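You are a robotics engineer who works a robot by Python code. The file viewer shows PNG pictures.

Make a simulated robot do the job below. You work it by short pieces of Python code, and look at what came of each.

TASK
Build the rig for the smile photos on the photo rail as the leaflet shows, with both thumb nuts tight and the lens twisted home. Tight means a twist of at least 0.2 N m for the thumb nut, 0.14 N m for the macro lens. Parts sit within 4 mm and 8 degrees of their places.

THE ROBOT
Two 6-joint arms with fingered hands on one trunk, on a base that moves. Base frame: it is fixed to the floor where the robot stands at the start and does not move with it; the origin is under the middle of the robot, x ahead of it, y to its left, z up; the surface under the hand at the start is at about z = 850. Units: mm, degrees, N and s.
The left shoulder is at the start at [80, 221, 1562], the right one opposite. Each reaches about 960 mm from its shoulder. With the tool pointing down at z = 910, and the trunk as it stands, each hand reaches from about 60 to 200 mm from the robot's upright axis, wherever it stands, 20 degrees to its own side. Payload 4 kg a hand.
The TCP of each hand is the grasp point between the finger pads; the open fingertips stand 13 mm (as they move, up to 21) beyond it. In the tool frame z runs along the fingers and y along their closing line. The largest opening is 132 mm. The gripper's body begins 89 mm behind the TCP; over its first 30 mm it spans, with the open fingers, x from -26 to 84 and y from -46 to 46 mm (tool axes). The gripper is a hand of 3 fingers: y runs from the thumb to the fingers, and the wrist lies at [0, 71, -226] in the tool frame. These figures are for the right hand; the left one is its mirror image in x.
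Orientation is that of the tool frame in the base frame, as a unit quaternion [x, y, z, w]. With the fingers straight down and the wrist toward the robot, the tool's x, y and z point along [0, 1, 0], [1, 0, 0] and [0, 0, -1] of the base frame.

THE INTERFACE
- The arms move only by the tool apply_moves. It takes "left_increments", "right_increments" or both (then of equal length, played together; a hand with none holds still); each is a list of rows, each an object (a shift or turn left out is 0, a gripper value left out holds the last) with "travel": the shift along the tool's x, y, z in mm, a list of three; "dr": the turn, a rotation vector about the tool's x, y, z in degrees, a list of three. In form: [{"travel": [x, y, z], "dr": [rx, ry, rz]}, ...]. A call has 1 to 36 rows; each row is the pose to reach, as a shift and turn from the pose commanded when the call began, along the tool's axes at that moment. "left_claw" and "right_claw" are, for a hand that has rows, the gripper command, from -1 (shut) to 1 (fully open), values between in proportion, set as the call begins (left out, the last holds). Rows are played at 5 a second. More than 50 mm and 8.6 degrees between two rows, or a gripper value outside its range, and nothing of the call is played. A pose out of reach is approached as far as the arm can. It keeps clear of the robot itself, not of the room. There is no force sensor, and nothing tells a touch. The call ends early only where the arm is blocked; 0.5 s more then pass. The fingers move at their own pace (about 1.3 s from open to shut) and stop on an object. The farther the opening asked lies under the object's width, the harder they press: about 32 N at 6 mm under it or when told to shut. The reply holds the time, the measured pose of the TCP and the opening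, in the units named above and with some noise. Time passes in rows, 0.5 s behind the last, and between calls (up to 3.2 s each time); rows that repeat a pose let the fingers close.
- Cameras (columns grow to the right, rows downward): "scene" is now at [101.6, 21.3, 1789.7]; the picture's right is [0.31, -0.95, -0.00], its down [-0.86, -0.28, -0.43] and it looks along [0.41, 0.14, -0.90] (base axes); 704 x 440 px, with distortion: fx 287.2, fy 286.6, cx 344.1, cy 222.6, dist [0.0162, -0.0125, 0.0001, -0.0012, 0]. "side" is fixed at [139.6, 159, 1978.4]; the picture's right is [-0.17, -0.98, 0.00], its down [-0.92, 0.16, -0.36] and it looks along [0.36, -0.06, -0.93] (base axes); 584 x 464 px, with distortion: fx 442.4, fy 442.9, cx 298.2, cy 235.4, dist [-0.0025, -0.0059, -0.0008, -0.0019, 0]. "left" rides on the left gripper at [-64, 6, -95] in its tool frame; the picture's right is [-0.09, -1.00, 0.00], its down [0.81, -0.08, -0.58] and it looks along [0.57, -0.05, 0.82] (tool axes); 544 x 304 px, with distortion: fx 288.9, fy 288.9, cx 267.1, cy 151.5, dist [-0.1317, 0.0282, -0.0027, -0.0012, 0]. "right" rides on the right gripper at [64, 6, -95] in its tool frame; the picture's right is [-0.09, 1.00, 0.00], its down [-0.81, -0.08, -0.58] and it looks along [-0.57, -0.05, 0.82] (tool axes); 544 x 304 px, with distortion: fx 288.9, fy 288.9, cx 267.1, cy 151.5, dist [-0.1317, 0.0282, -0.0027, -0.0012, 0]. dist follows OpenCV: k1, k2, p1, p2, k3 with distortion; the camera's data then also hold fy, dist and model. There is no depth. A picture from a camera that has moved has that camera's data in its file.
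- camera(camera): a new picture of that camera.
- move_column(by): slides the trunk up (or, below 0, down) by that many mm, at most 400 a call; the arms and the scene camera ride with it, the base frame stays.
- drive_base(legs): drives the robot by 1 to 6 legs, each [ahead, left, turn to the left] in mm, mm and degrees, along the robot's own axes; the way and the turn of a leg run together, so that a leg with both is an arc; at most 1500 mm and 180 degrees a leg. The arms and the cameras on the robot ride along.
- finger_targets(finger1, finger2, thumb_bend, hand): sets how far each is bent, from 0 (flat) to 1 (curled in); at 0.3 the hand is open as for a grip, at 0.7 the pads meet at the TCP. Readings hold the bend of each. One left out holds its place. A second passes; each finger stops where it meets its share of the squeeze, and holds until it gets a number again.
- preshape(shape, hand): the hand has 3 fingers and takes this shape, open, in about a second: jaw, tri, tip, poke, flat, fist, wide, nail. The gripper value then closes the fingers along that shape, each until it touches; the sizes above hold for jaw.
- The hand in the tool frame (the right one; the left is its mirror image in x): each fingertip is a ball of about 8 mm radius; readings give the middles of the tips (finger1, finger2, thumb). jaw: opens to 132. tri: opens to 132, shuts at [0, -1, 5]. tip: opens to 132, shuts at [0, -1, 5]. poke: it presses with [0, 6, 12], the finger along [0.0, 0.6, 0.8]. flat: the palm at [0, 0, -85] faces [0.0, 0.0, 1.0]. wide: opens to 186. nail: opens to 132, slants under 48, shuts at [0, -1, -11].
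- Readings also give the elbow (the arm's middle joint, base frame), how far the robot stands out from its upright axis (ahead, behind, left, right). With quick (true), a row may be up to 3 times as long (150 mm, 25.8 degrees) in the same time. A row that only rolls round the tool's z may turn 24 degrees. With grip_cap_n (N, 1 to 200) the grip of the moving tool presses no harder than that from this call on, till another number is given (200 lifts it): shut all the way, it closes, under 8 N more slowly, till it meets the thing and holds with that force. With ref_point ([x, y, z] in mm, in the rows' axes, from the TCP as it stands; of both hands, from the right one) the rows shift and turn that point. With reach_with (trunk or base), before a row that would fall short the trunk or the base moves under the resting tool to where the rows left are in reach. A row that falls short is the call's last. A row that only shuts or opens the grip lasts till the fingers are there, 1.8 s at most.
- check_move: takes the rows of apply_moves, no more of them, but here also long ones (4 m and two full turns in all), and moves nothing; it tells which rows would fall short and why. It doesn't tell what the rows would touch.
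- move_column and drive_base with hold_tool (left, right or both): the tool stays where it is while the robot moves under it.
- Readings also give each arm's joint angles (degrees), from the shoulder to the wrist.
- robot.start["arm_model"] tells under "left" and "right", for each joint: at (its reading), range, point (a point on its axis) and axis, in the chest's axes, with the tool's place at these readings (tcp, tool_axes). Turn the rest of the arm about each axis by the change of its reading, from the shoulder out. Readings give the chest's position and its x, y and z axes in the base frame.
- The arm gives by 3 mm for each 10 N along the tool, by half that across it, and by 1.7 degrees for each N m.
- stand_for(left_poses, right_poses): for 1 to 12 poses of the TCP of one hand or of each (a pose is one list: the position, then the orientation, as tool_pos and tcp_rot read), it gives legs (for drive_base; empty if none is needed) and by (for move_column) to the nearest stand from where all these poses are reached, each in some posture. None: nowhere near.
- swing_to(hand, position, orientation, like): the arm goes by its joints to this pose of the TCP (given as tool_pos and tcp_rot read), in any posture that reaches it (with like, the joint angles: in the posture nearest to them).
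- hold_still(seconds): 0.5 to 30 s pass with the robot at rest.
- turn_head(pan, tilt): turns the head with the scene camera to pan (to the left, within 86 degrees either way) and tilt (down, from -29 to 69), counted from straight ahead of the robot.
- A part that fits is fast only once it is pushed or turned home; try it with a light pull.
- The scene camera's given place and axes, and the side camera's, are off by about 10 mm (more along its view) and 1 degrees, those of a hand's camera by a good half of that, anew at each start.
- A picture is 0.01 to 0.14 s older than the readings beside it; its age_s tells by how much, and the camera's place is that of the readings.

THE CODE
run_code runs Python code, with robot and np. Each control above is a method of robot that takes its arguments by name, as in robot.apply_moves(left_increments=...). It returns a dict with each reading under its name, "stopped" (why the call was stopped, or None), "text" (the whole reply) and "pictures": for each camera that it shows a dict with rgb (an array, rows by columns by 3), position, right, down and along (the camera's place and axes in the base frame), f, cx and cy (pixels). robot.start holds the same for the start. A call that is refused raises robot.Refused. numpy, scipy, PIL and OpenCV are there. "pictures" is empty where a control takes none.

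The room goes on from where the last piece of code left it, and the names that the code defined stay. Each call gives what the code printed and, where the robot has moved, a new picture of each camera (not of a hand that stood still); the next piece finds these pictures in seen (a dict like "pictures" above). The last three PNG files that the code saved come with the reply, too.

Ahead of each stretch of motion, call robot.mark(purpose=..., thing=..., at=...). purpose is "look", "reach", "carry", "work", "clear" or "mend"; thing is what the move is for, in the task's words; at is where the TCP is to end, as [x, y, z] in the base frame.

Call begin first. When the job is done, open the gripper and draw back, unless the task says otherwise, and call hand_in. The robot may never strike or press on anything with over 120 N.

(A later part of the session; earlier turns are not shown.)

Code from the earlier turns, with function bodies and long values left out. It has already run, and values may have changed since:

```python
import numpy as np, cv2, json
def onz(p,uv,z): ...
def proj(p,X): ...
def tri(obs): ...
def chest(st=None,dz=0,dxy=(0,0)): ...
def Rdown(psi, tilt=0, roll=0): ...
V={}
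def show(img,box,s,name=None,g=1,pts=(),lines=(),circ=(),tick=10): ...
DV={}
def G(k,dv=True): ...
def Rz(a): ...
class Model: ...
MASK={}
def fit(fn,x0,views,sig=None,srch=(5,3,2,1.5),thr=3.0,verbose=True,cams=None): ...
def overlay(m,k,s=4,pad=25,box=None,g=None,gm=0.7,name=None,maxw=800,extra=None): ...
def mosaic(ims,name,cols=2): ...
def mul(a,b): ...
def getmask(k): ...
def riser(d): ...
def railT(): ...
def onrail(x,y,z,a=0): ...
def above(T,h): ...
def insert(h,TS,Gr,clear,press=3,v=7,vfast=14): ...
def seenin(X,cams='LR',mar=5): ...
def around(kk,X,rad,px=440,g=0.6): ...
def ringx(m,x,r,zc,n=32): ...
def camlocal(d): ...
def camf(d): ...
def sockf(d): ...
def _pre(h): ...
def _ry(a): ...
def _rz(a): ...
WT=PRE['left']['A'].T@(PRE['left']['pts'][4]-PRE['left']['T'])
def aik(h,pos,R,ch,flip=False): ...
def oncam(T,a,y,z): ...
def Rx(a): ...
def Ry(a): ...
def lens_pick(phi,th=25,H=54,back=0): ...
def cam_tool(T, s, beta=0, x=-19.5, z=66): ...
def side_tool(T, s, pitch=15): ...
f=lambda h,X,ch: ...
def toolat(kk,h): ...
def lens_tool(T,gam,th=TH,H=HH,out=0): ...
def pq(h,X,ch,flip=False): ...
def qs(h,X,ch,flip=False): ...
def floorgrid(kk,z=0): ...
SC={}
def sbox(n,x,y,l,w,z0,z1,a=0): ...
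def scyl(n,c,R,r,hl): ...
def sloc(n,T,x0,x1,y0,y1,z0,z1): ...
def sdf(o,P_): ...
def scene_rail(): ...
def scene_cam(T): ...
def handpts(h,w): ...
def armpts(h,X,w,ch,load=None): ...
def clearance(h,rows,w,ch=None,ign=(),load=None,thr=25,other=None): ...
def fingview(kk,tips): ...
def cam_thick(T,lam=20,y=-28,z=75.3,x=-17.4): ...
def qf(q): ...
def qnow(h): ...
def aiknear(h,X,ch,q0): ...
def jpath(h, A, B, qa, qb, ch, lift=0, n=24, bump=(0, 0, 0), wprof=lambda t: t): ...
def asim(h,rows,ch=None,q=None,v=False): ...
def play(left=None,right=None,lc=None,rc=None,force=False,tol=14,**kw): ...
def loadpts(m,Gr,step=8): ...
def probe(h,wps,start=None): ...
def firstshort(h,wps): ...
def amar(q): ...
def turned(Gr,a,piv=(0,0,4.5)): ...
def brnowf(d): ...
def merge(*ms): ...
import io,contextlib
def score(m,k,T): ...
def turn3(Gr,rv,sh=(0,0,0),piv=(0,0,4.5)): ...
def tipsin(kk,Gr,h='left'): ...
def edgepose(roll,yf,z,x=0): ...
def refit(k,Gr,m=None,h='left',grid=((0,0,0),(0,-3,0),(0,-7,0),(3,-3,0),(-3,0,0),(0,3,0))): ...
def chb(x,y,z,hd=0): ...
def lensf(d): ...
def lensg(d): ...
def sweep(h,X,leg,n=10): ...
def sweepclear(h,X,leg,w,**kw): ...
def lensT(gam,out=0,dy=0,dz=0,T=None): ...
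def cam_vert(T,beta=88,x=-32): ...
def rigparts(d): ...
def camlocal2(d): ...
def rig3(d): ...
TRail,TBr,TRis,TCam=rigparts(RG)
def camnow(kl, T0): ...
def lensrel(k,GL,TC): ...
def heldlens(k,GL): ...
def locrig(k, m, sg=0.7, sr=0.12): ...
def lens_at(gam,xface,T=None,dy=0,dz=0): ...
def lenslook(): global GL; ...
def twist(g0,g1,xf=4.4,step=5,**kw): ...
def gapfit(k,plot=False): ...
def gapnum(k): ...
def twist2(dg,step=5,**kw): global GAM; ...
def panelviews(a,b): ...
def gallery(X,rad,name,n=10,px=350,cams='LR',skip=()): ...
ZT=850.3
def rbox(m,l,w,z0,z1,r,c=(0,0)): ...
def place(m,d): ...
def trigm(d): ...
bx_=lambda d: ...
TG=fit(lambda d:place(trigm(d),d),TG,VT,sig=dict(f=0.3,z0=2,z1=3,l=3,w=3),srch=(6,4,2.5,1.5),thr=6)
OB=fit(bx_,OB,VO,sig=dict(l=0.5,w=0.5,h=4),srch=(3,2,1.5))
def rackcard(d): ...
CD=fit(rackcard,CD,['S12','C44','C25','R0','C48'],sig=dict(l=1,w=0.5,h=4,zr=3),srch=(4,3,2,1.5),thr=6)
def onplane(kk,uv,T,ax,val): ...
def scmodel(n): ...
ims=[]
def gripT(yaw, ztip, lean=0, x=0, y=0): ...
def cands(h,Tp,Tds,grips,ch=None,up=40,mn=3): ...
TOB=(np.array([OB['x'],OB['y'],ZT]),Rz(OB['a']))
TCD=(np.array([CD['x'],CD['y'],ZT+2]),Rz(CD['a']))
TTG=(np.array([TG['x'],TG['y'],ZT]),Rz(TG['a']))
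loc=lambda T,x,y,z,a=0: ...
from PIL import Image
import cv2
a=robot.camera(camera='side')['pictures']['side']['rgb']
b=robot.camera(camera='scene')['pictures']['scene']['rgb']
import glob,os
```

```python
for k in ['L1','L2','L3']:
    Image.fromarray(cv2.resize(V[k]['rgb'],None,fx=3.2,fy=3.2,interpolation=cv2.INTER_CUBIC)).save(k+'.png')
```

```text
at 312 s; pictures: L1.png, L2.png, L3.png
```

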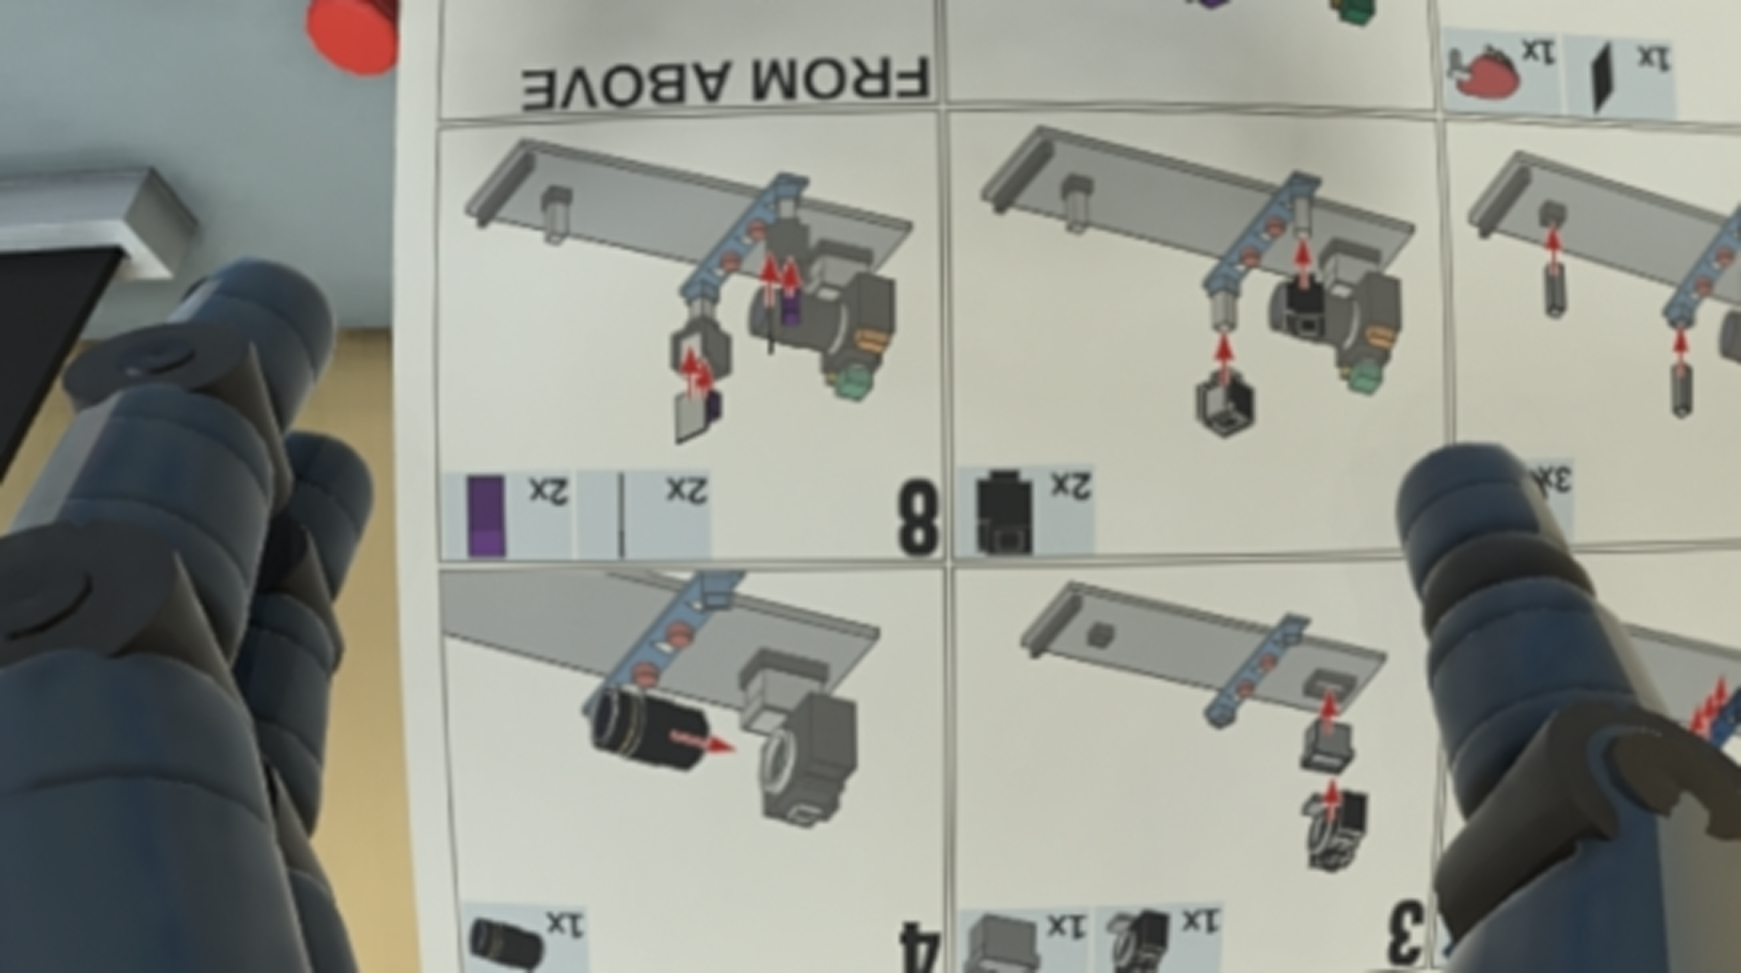

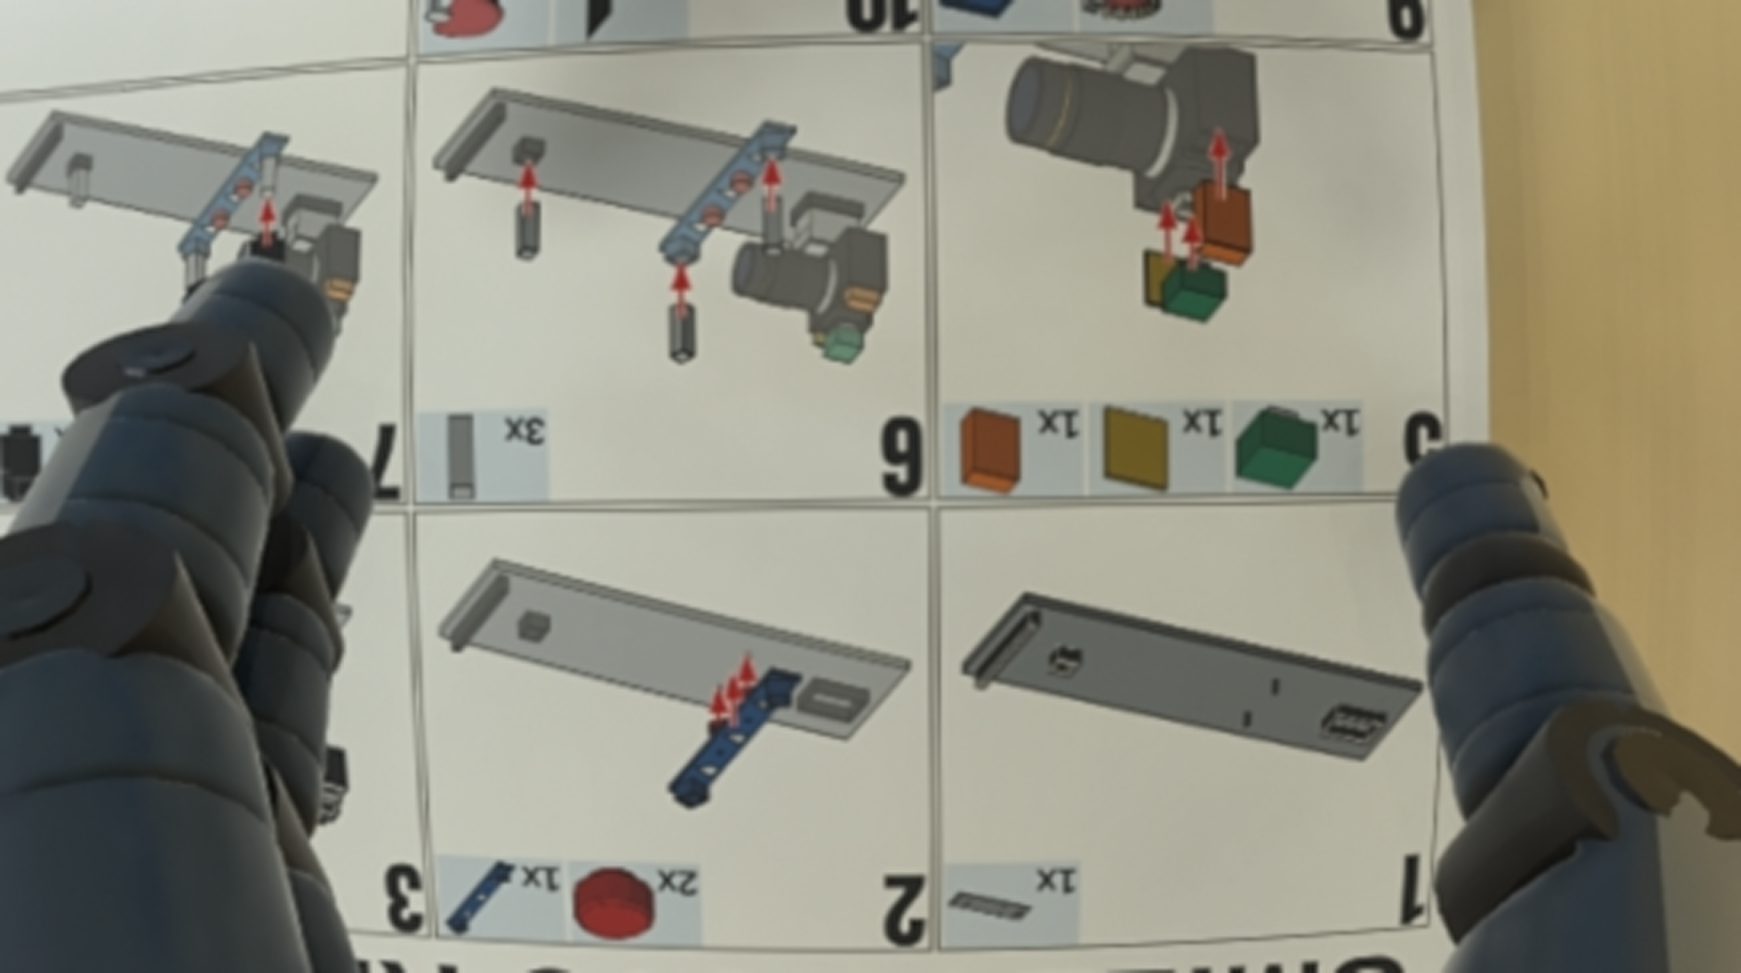

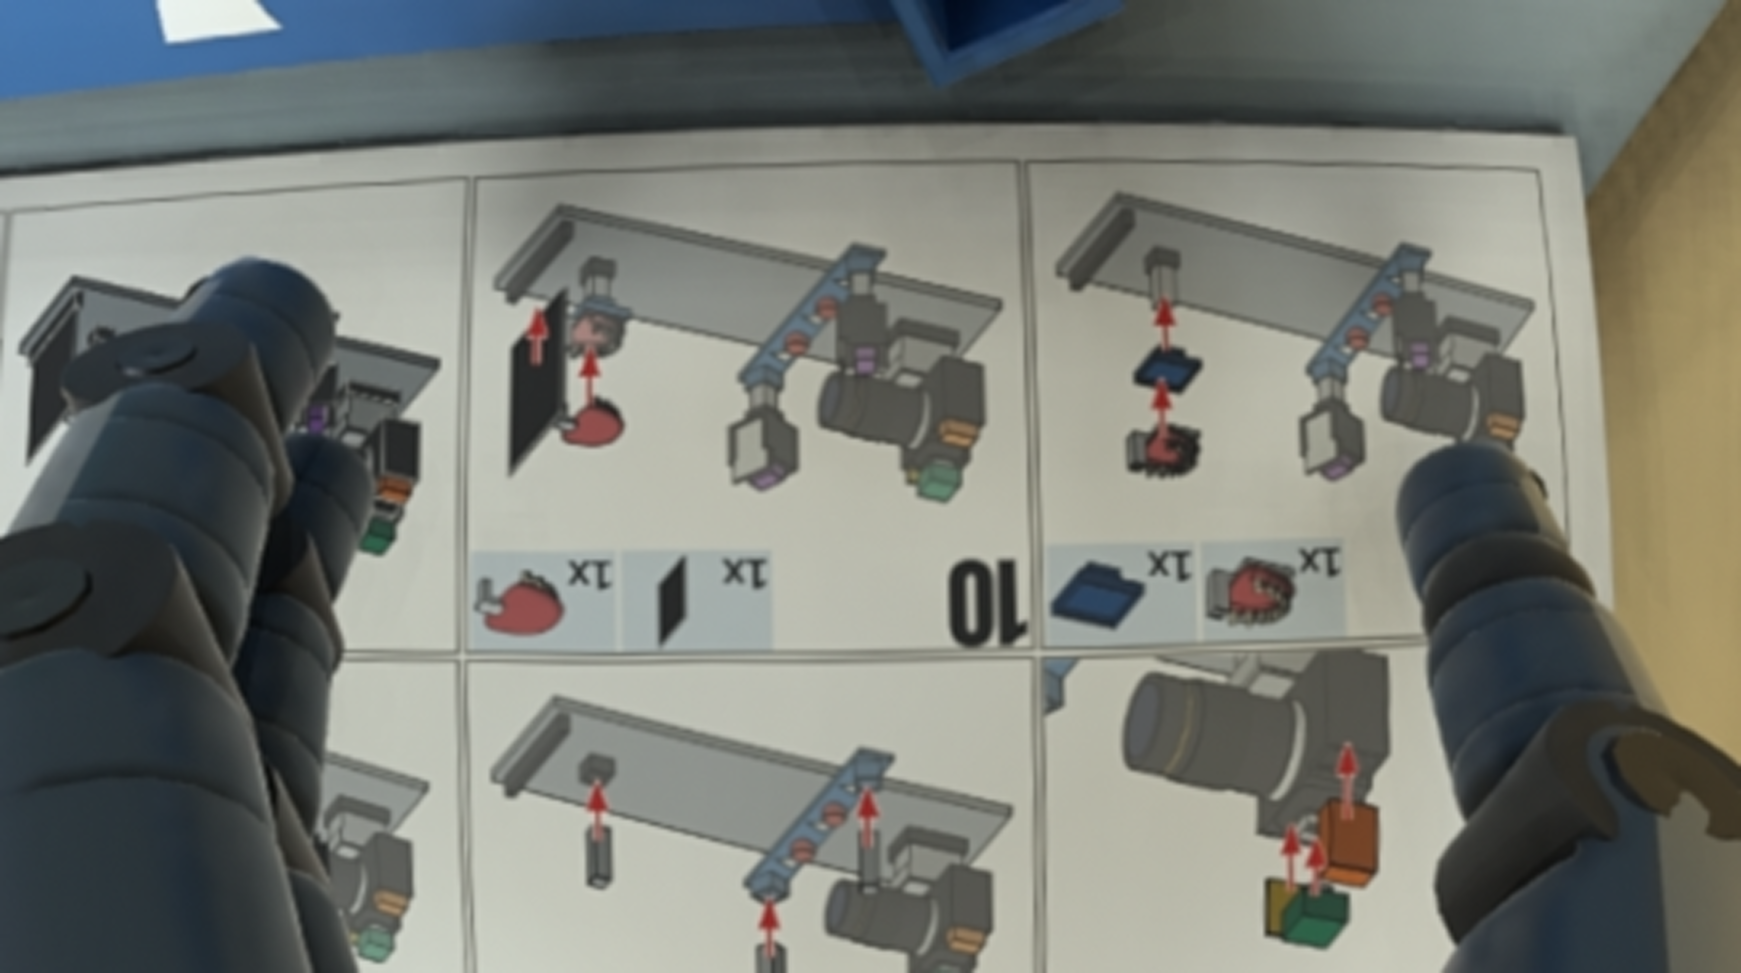

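```python
gallery([675,155,885],55,'a.png',n=10,cams='LRS')
gallery([495,490,885],55,'b.png',n=10,cams='LRS')
```

```text
[('R37', 213), ('R29', 263), ('R69', 283), ('R68', 302), ('R40', 331), ('L29', 420), ('L27', 454), ('R79', 454), ('R77', 461), ('L32', 489)]
[('L23', 186), ('L21', 225), ('L14', 308), ('L27', 314), ('L15', 318), ('L26', 320), ('L29', 329), ('R41', 372), ('R37', 468), ('R81', 512)]
at 312 s; pictures: a.png, b.png
```

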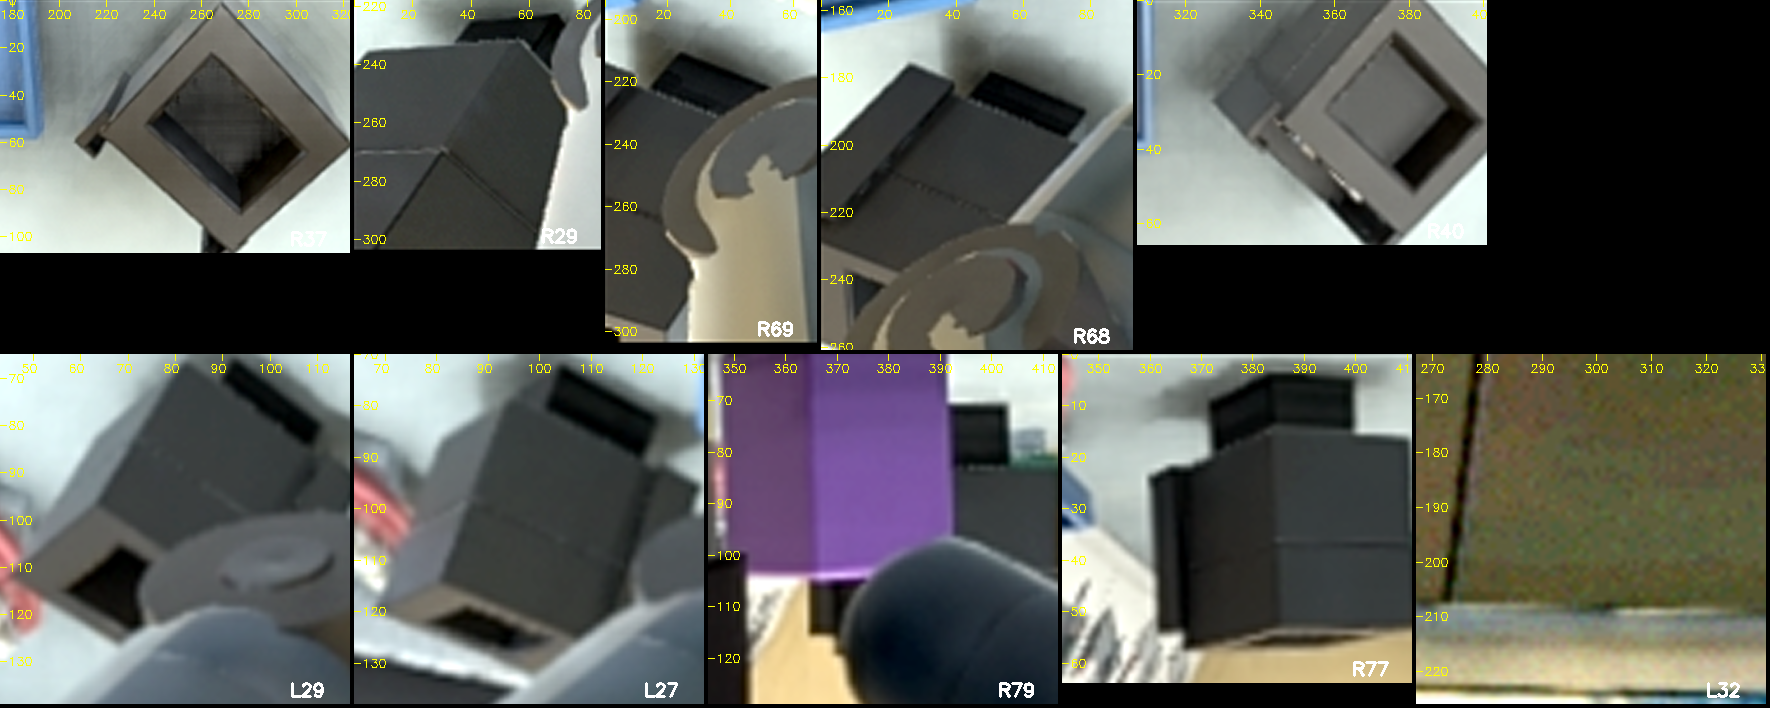

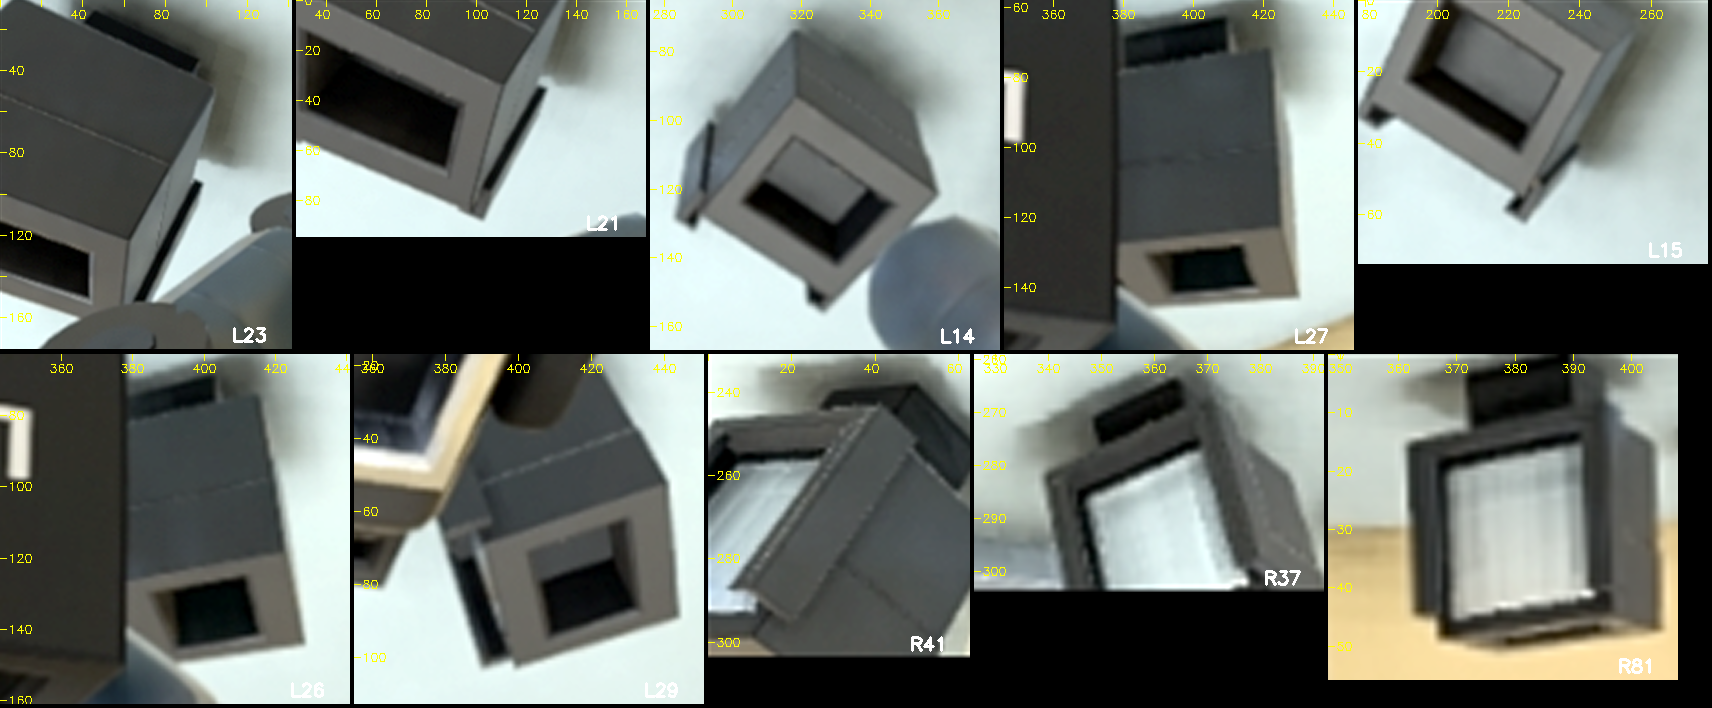

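```python
ims=[around(k,[495,490,900],60,580,g=0.7) for k in ['L14','L15','L29','L27','R41','R81']]
mosaic(ims,'a.png',3)
```

```text
at 312 s; pictures: a.png
```

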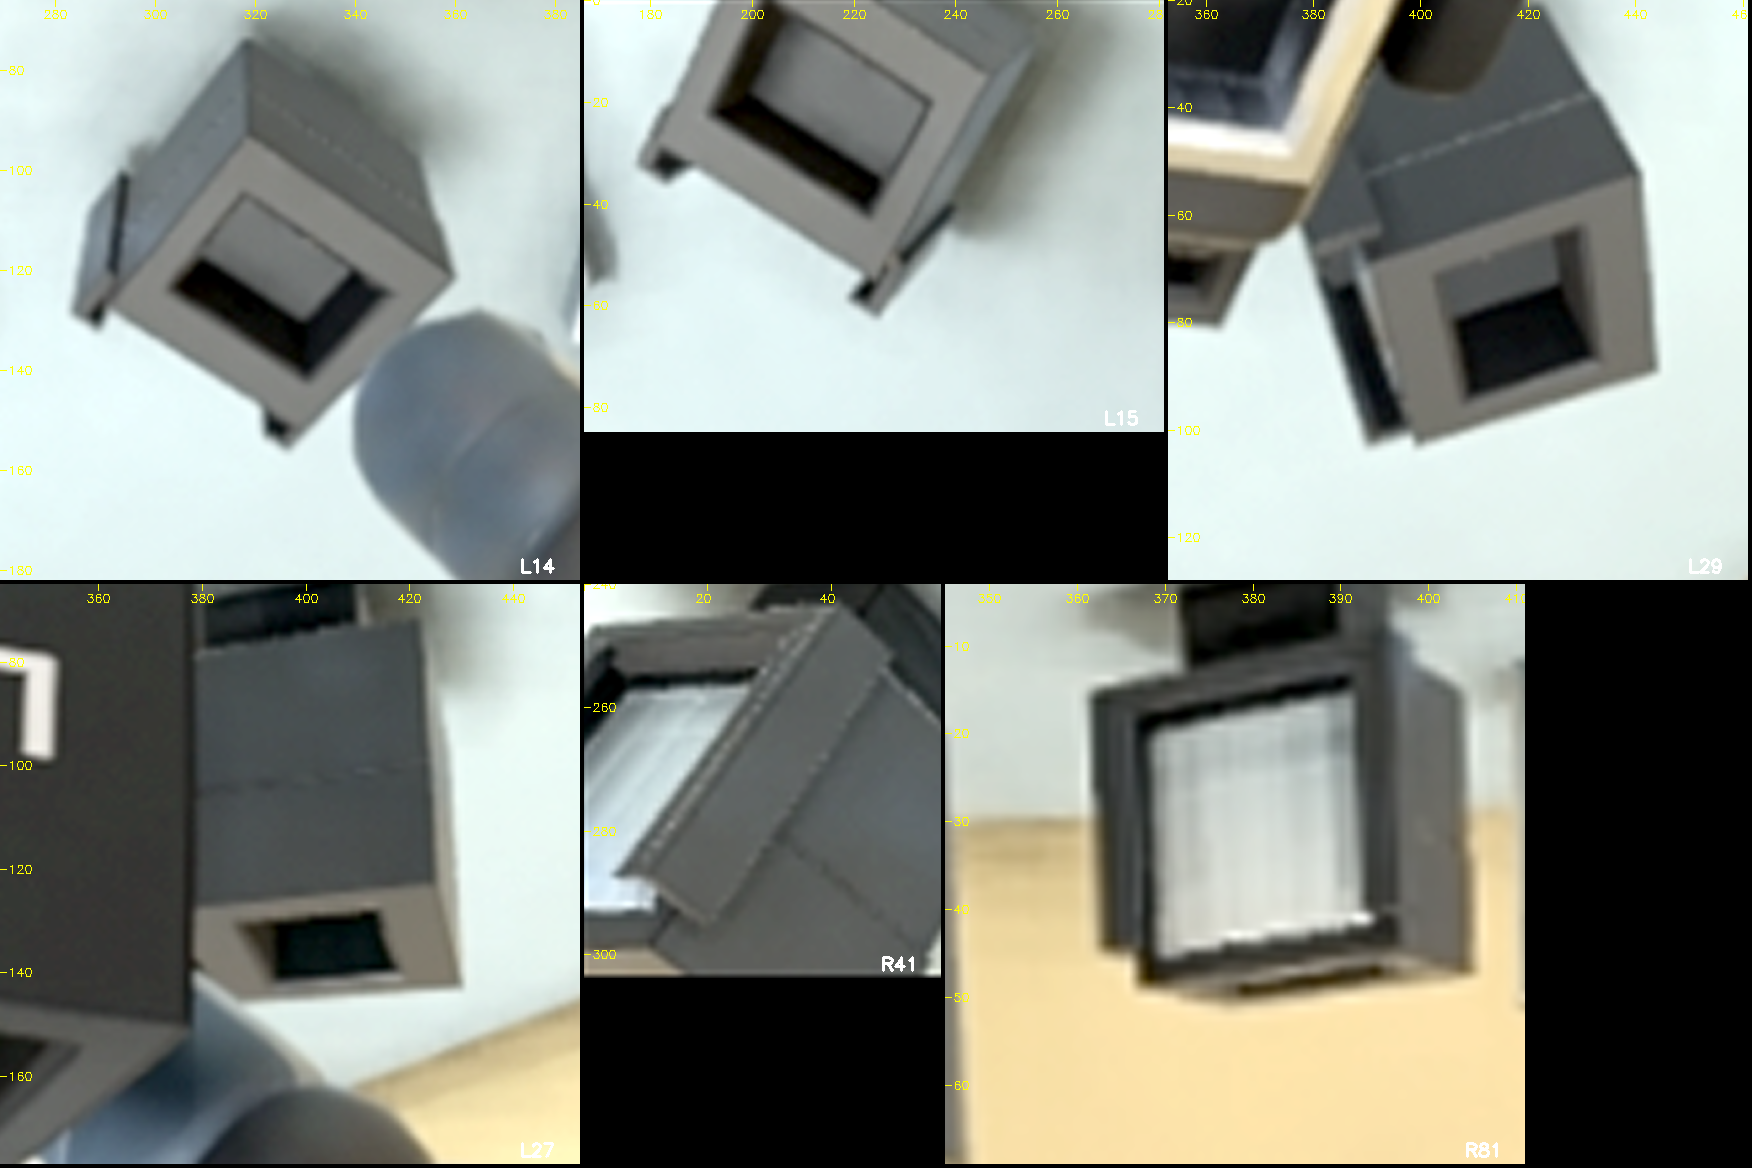

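```python
def T3(*obs):
    r=tri([(G(k),np.array(uv,float)) for k,uv in obs]); return r
# top corners: back-left/back-right/front..
c1=T3(('L14',(319,93.5)),('L29',(441,52.5)))
c2=T3(('L14',(360,121.5)),('L29',(444,89)),('L15',(246,14)))
c3=T3(('L14',(291.5,126.5)),('L29',(391,69.5)),('L15',(184.5,29)))
c4=T3(('L14',(330,151.5)),('L29',(399,102.5)),('L15',(224,55)))
for c in(c1,c2,c3,c4): print(c)
p1=T3(('L14',(318,104.5)),('L29',(431,62)))
p2=T3(('L14',(348,124.5)),('L29',(433.5,87)),('L15',(235,20)))
p3=T3(('L14',(302.5,124)),('L29',(403,71.5)),('L15',(191.5,22)))
p4=T3(('L14',(331,142.5)),('L29',(408,94.5)),('L15',(223.5,43)))
for c in(p1,p2,p3,p4): print(c)
print(T3(('L14',(283.5,128)),('L29',(380.5,67)),('L15',(177.5,31))))
print(T3(('L14',(326.5,155.5)),('L29',(390.5,102.5)),('L15',(224.5,61.5))))
```

```text
(array([451.95, 484.14, 920.88]), [0.3, 0.3])
(array([483.13, 519.03, 920.5 ]), [0.2, 0.2, 0.1])
(array([485.66, 456.79, 917.39]), [1.4, 0.9, 1.2])
(array([515.77, 490.26, 919.26]), [0.5, 0.2, 0.6])
(array([462.43, 482.47, 921.56]), [0.1, 0.1])
(array([486.16, 508.17, 919.49]), [0.1, 0.5, 0.6])
(array([481.43, 467.  , 920.32]), [0.4, 0.2, 0.3])
(array([504.71, 492.11, 918.68]), [0.4, 0.9, 0.5])
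(array([487.48, 448.1 , 915.26]), [0.8, 0.5, 0.5])
(array([523.65, 486.94, 913.75]), [0.3, 0.5, 0.4])
at 312 s; pictures: none, as the robot has not moved
```

```python
def flashm(d):
    m=Model(); hx,hy=d['dx']/2,d['wy']/2
    m.box((0,0),d['so'],d['so'],0,d['z0'],top=False)
    m.box((d['cx'],0),d['dx'],d['wy'],d['z0'],d['z1'])
    m.rect((d['px'],0),d['pl'],d['pw'],d['z1'])
    for s in(-1,1):
        m.box(((d['r0']+d['r1'])/2,s*(d['ro']/2-1.5)),d['r1']-d['r0'],3,d['zr0'],d['zr'])
    m.box(((d['cx']+hx+d['r1'])/2,0),d['r1']-d['cx']-hx,d['ro']-6,d['zr0'],d['zr0']+3,top=False,vert=False)
    return m
FLd=dict(so=28.5,z0=18.,dx=43.5,wy=46.8,cx=0.,z1=70.,px=0.,pl=24.5,pw=34.5,r0=17.,r1=28.5,ro=53.,zr0=17.,zr=64.)
vs=['L14','L15','L29','L27','L23','L21','R41','R81','L26']
FA=dict(x=484.2,y=487.5,a=-40.5)
ims=[overlay(place(flashm(FLd),FA),k,s=7,pad=12,maxw=580) for k in vs]
mosaic(ims,'a.png',3)
```

```text
at 312 s; pictures: a.png
```

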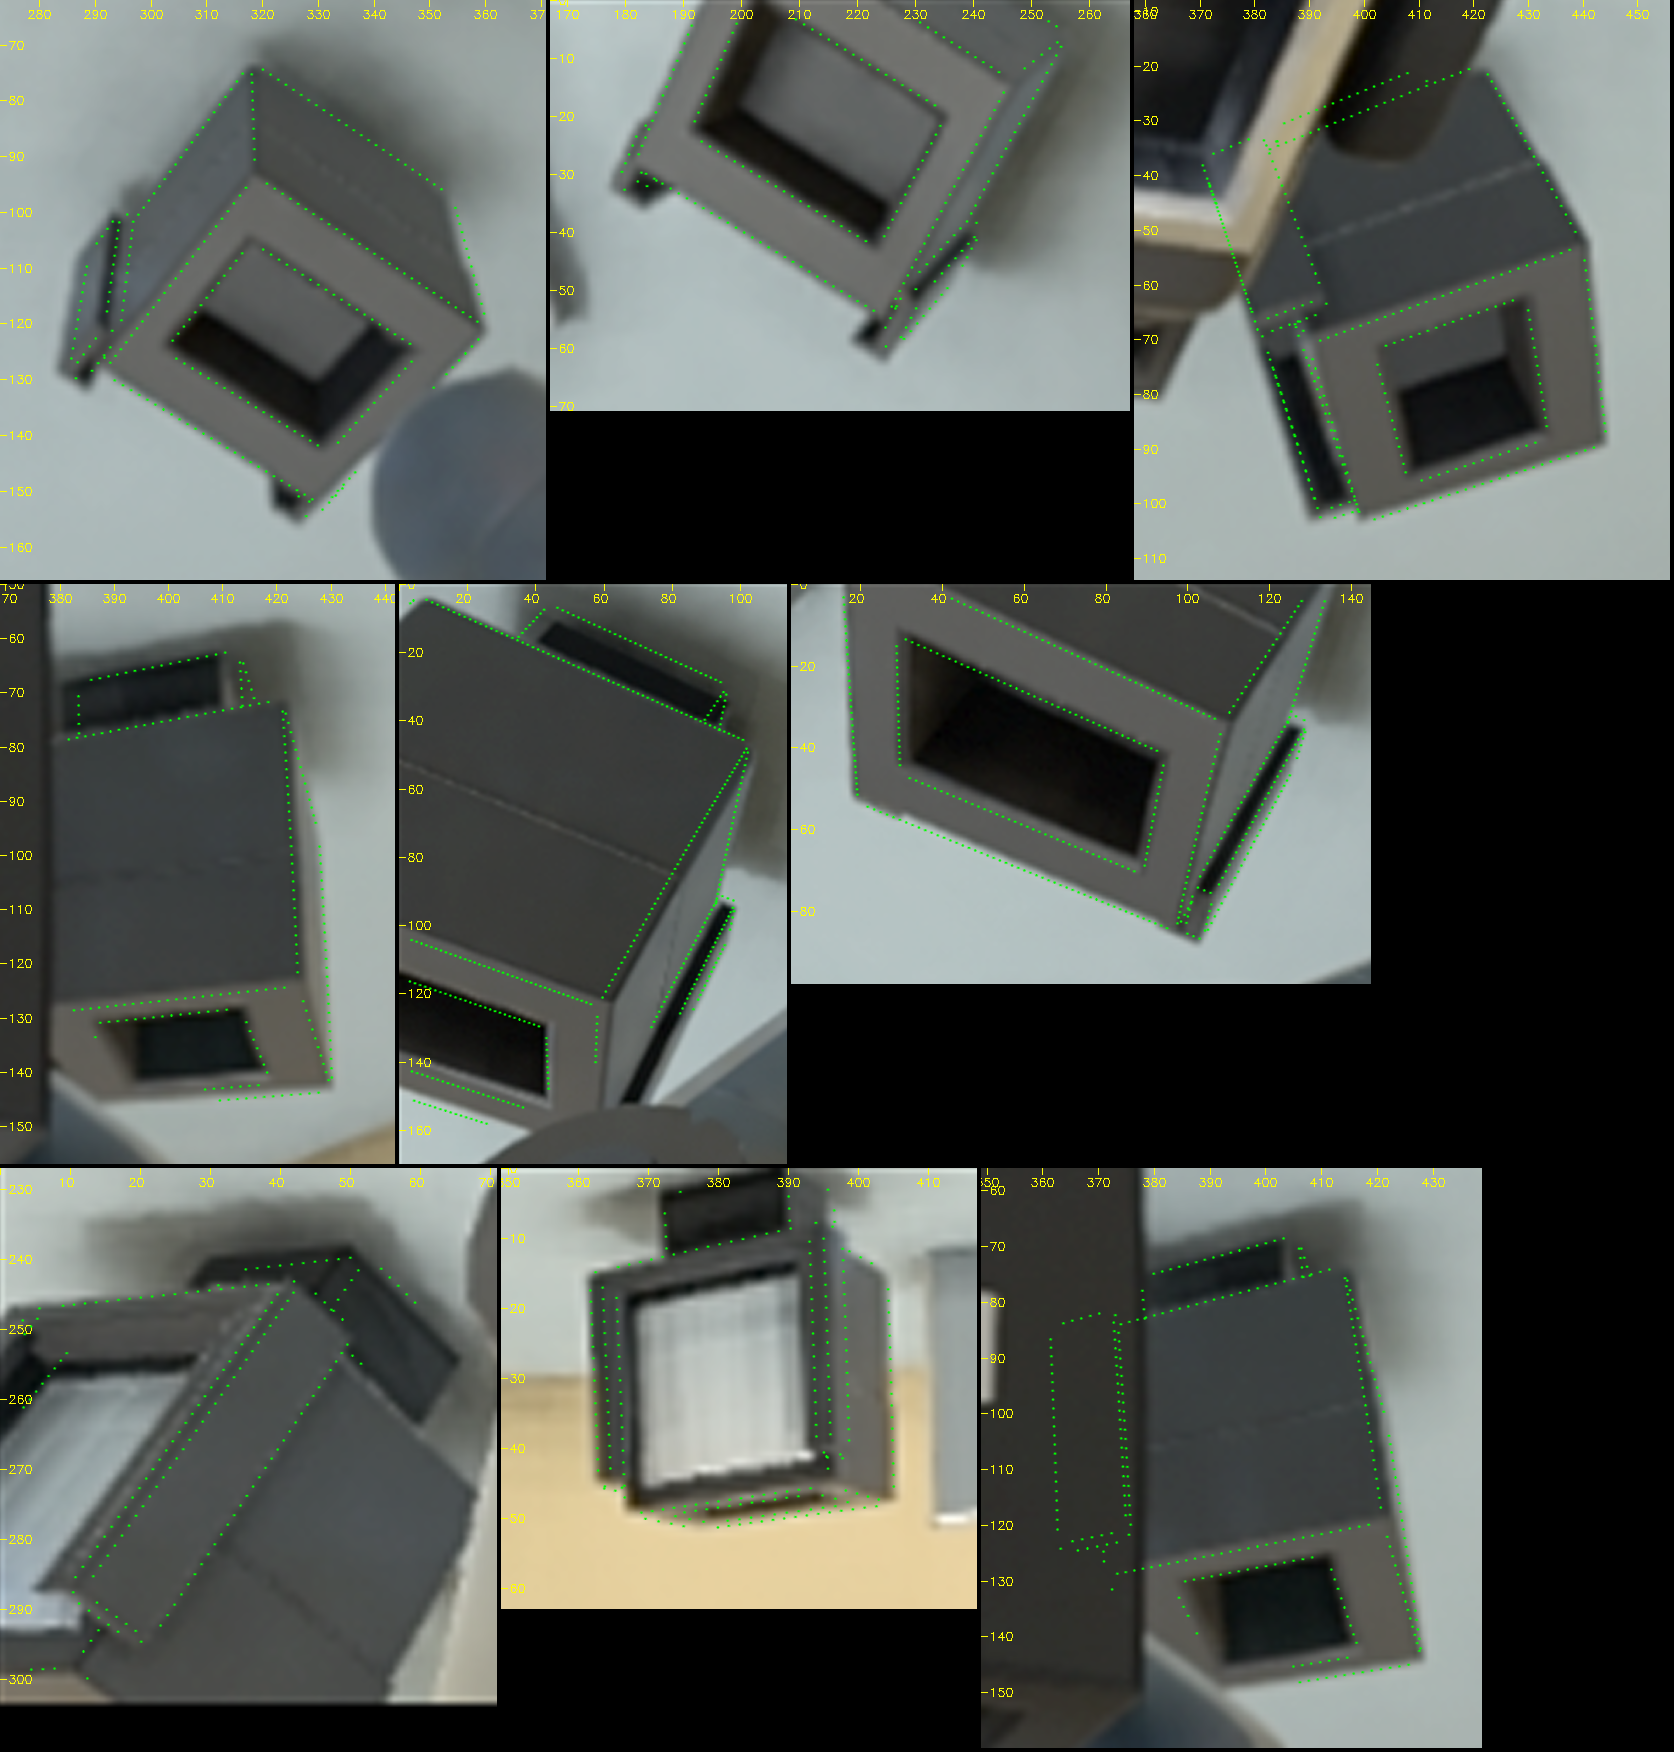

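```python
def flashm(d):
    m=Model(); hx,hy=d['dx']/2,d['wy']/2
    m.box((0,0),d['so'],d['so'],0,d['z0'],top=False)
    m.box((d['cx'],0),d['dx'],d['wy'],d['z0'],d['z1'])
    m.rect((d['px'],0),d['pl'],d['pw'],d['z1'])
    for s in(-1,1):
        m.box(((d['r0']+d['r1'])/2,s*(d['ro']/2-1.5)),d['r1']-d['r0'],3,d['zr0'],d['zr'])
        m.box((d['r1']-1.2,s*(d['ro']/2+d['li'])/2),2.4,d['ro']/2-d['li'],d['zr0'],d['zr'])
    m.box(((d['cx']+hx+d['r1'])/2,0),d['r1']-d['cx']-hx,d['ro']-6,d['zr0'],d['zr0']+3,top=False,vert=False)
    return m
def mvfit(mfn,x0,poses,views,sig=None,sv=0.7,srch=(3,2,1.5),thr=3.0):
    # shape x0; poses {name:dict(x,y,a)}; views {key:name}; each view may be shifted a little
    x=dict(x0); sg=dict(sig or {})
    for n,p_ in poses.items():
        for a in p_: x[n+a]=p_[a]; sg.setdefault(n+a,5)
    for k in views:
        for a in 'xyz': x[k+'_'+a]=0.; sg[k+'_'+a]=sv
    cache={}
    def fn(d,k):
        key=tuple(d[a] for a in x0)
        if key not in cache:
            if len(cache)>60: cache.clear()
            cache[key]=mfn(d)
        n=views[k]; return cache[key].moved((d[n+'x']+d[k+'_x'],d[n+'y']+d[k+'_y'],d.get(n+'z',ZT)+d[k+'_z']),Rz(d[n+'a']))
    with contextlib.redirect_stdout(io.StringIO()) as f_: d=fit(fn,x,list(views),sig=sg,srch=srch,thr=thr)
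    print(' '.join(t for t in f_.getvalue().split(' ') if '_' not in t))
    return {a:d[a] for a in x0},{n:{a:d[n+a] for a in p_} for n,p_ in poses.items()},(lambda k:fn(d,k))
FLd['li']=20.5; FLd['r1']=29.5; FLd['pl']=23.5; FLd['pw']=34; FLd['z1']=69.5
b1=onz(G('R37'),np.array([[270.,0],[219,58],[277,107],[324,62]]),919.8); print(b1)
```

```text
[[663.63 127.8  919.8 ]
 [691.03 163.13 919.8 ]
 [652.38 192.51 919.8 ]
 [627.34 159.25 919.8 ]]
at 312 s; pictures: none, as the robot has not moved
```

```python
FB=dict(x=658.6,y=160.6,a=52.5)
for k in ['L14','L15','L29','L27','L23','L21','R41','R81','L26','R37','R29','R68','R40','R77']:
    if getmask(k) is None: print('no mask',k)
# separate keys for the views that show both heads
for k in ['L29','L27','R37']:
    V[k+'b']=V[k]; DV[k+'b']=DV.get(k,np.zeros(6)); MASK[k+'b']=getmask(k)
views={**{k:'A' for k in ['L14','L15','L29','L27','L23','L21','R41','R81']},**{k:'B' for k in ['R37b','R29','R68','R40','R77','L29b','L27b']}}
FLd,ps,mk=mvfit(flashm,FLd,{'A':FA,'B':FB},views,sig={a:1.5 for a in FLd},srch=(4,2.5,1.5,1.2))
FA,FB=ps['A'],ps['B']
mosaic([overlay(mk(k),k,s=7,pad=10,maxw=440) for k in views],'a.png',4)
```

```text
so=29.83(0.33) z0=17.90(0.21) dx=43.81(0.12) wy=47.75(0.12) cx=-1.68(0.21) z1=69.32(0.17) px=-2.25(0.22) pl=23.38(0.16) pw=32.38(0.16) r0=16.39(0.24) r1=28.57(0.22) ro=53.77(0.14) zr0=17.67(0.26) zr=63.34(0.22) li=20.11(0.20) Ax=485.62(0.30) Ay=486.31(0.32) Aa=-42.10(0.10) Bx=661.10(0.35) By=161.14(0.35) Ba=50.83(0.14) | n {'L14': (191, 202), 'L15': (159, 167), 'L29': (252, 306), 'L27': (122, 126), 'L23': (262, 268), 'L21': (300, 311), 'R41': (172, 177), 'R81': (184, 202), 'R37b': (284, 293), 'R29': (62, 76), 'R68': (145, 170), 'R40': (179, 190), 'R77': (162, 169), 'L29b': (98, 106), 'L27b': (80, 89)} med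 0.24
at 312 s; pictures: a.png
```

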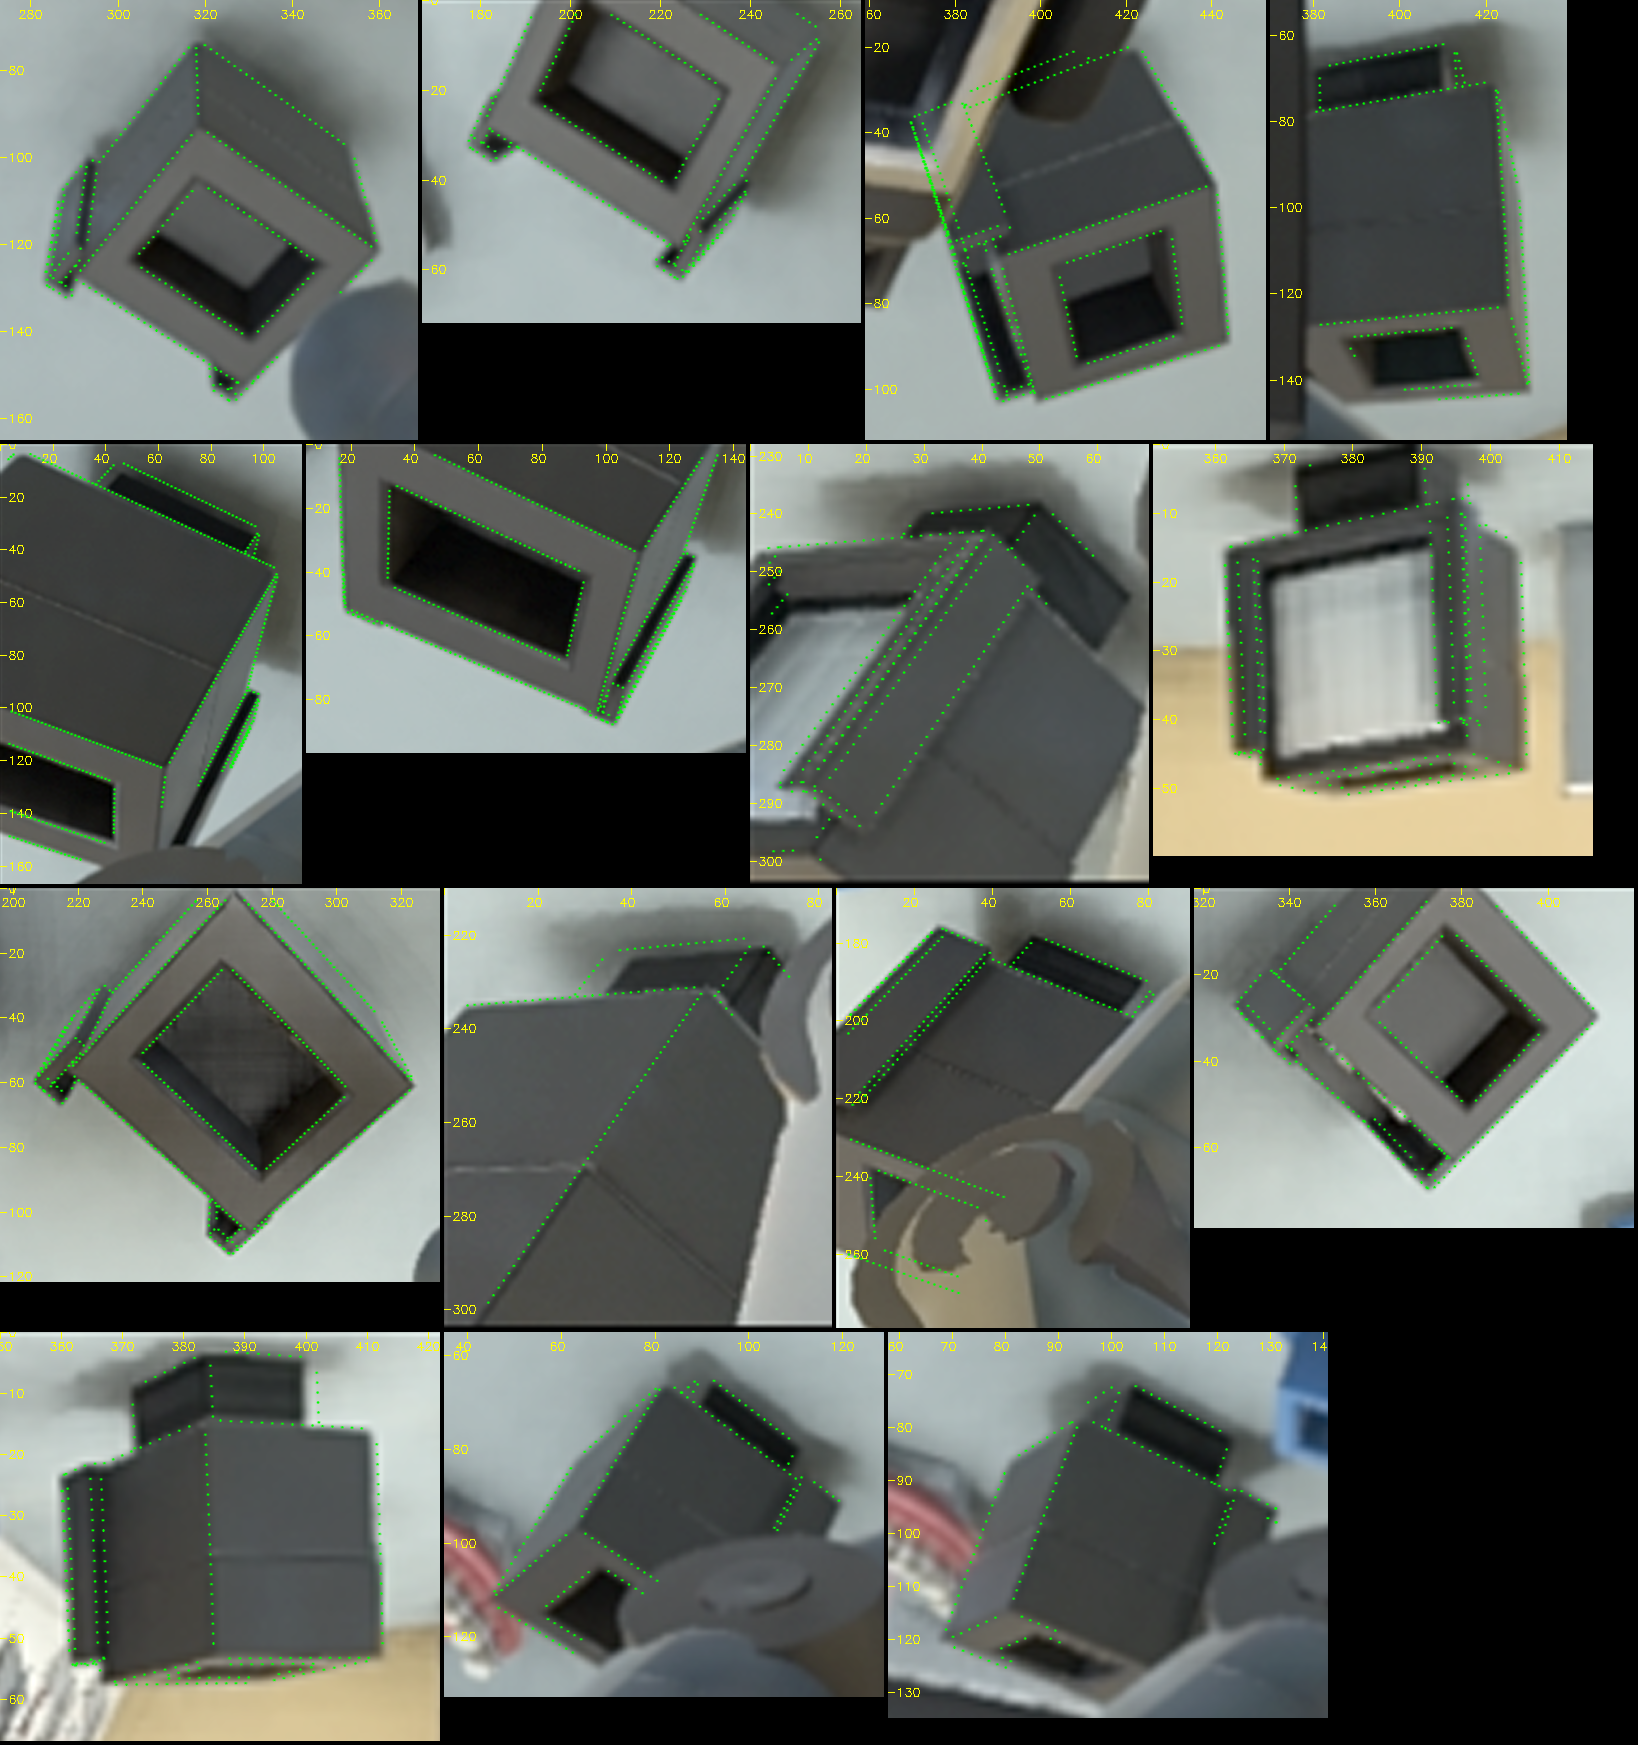

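```python
gallery([750,145,865],55,'a.png',n=10,cams='LR')
gallery([745,45,870],65,'b.png',n=10,cams='LR')
gallery([595,-195,870],65,'c.png',n=10,cams='LR')
```

```text
[('R37', 245), ('R68', 281), ('R40', 337), ('R29', 341), ('R79', 453), ('R77', 465), ('L32', 561)]
[('R69', 182), ('R68', 214), ('R79', 355), ('R77', 369), ('R6', 382), ('R1', 474), ('R5', 475), ('L29', 527), ('L24', 564), ('L32', 611)]
[('R2', 279), ('L32', 700)]
at 312 s; pictures: a.png, b.png, c.png
```

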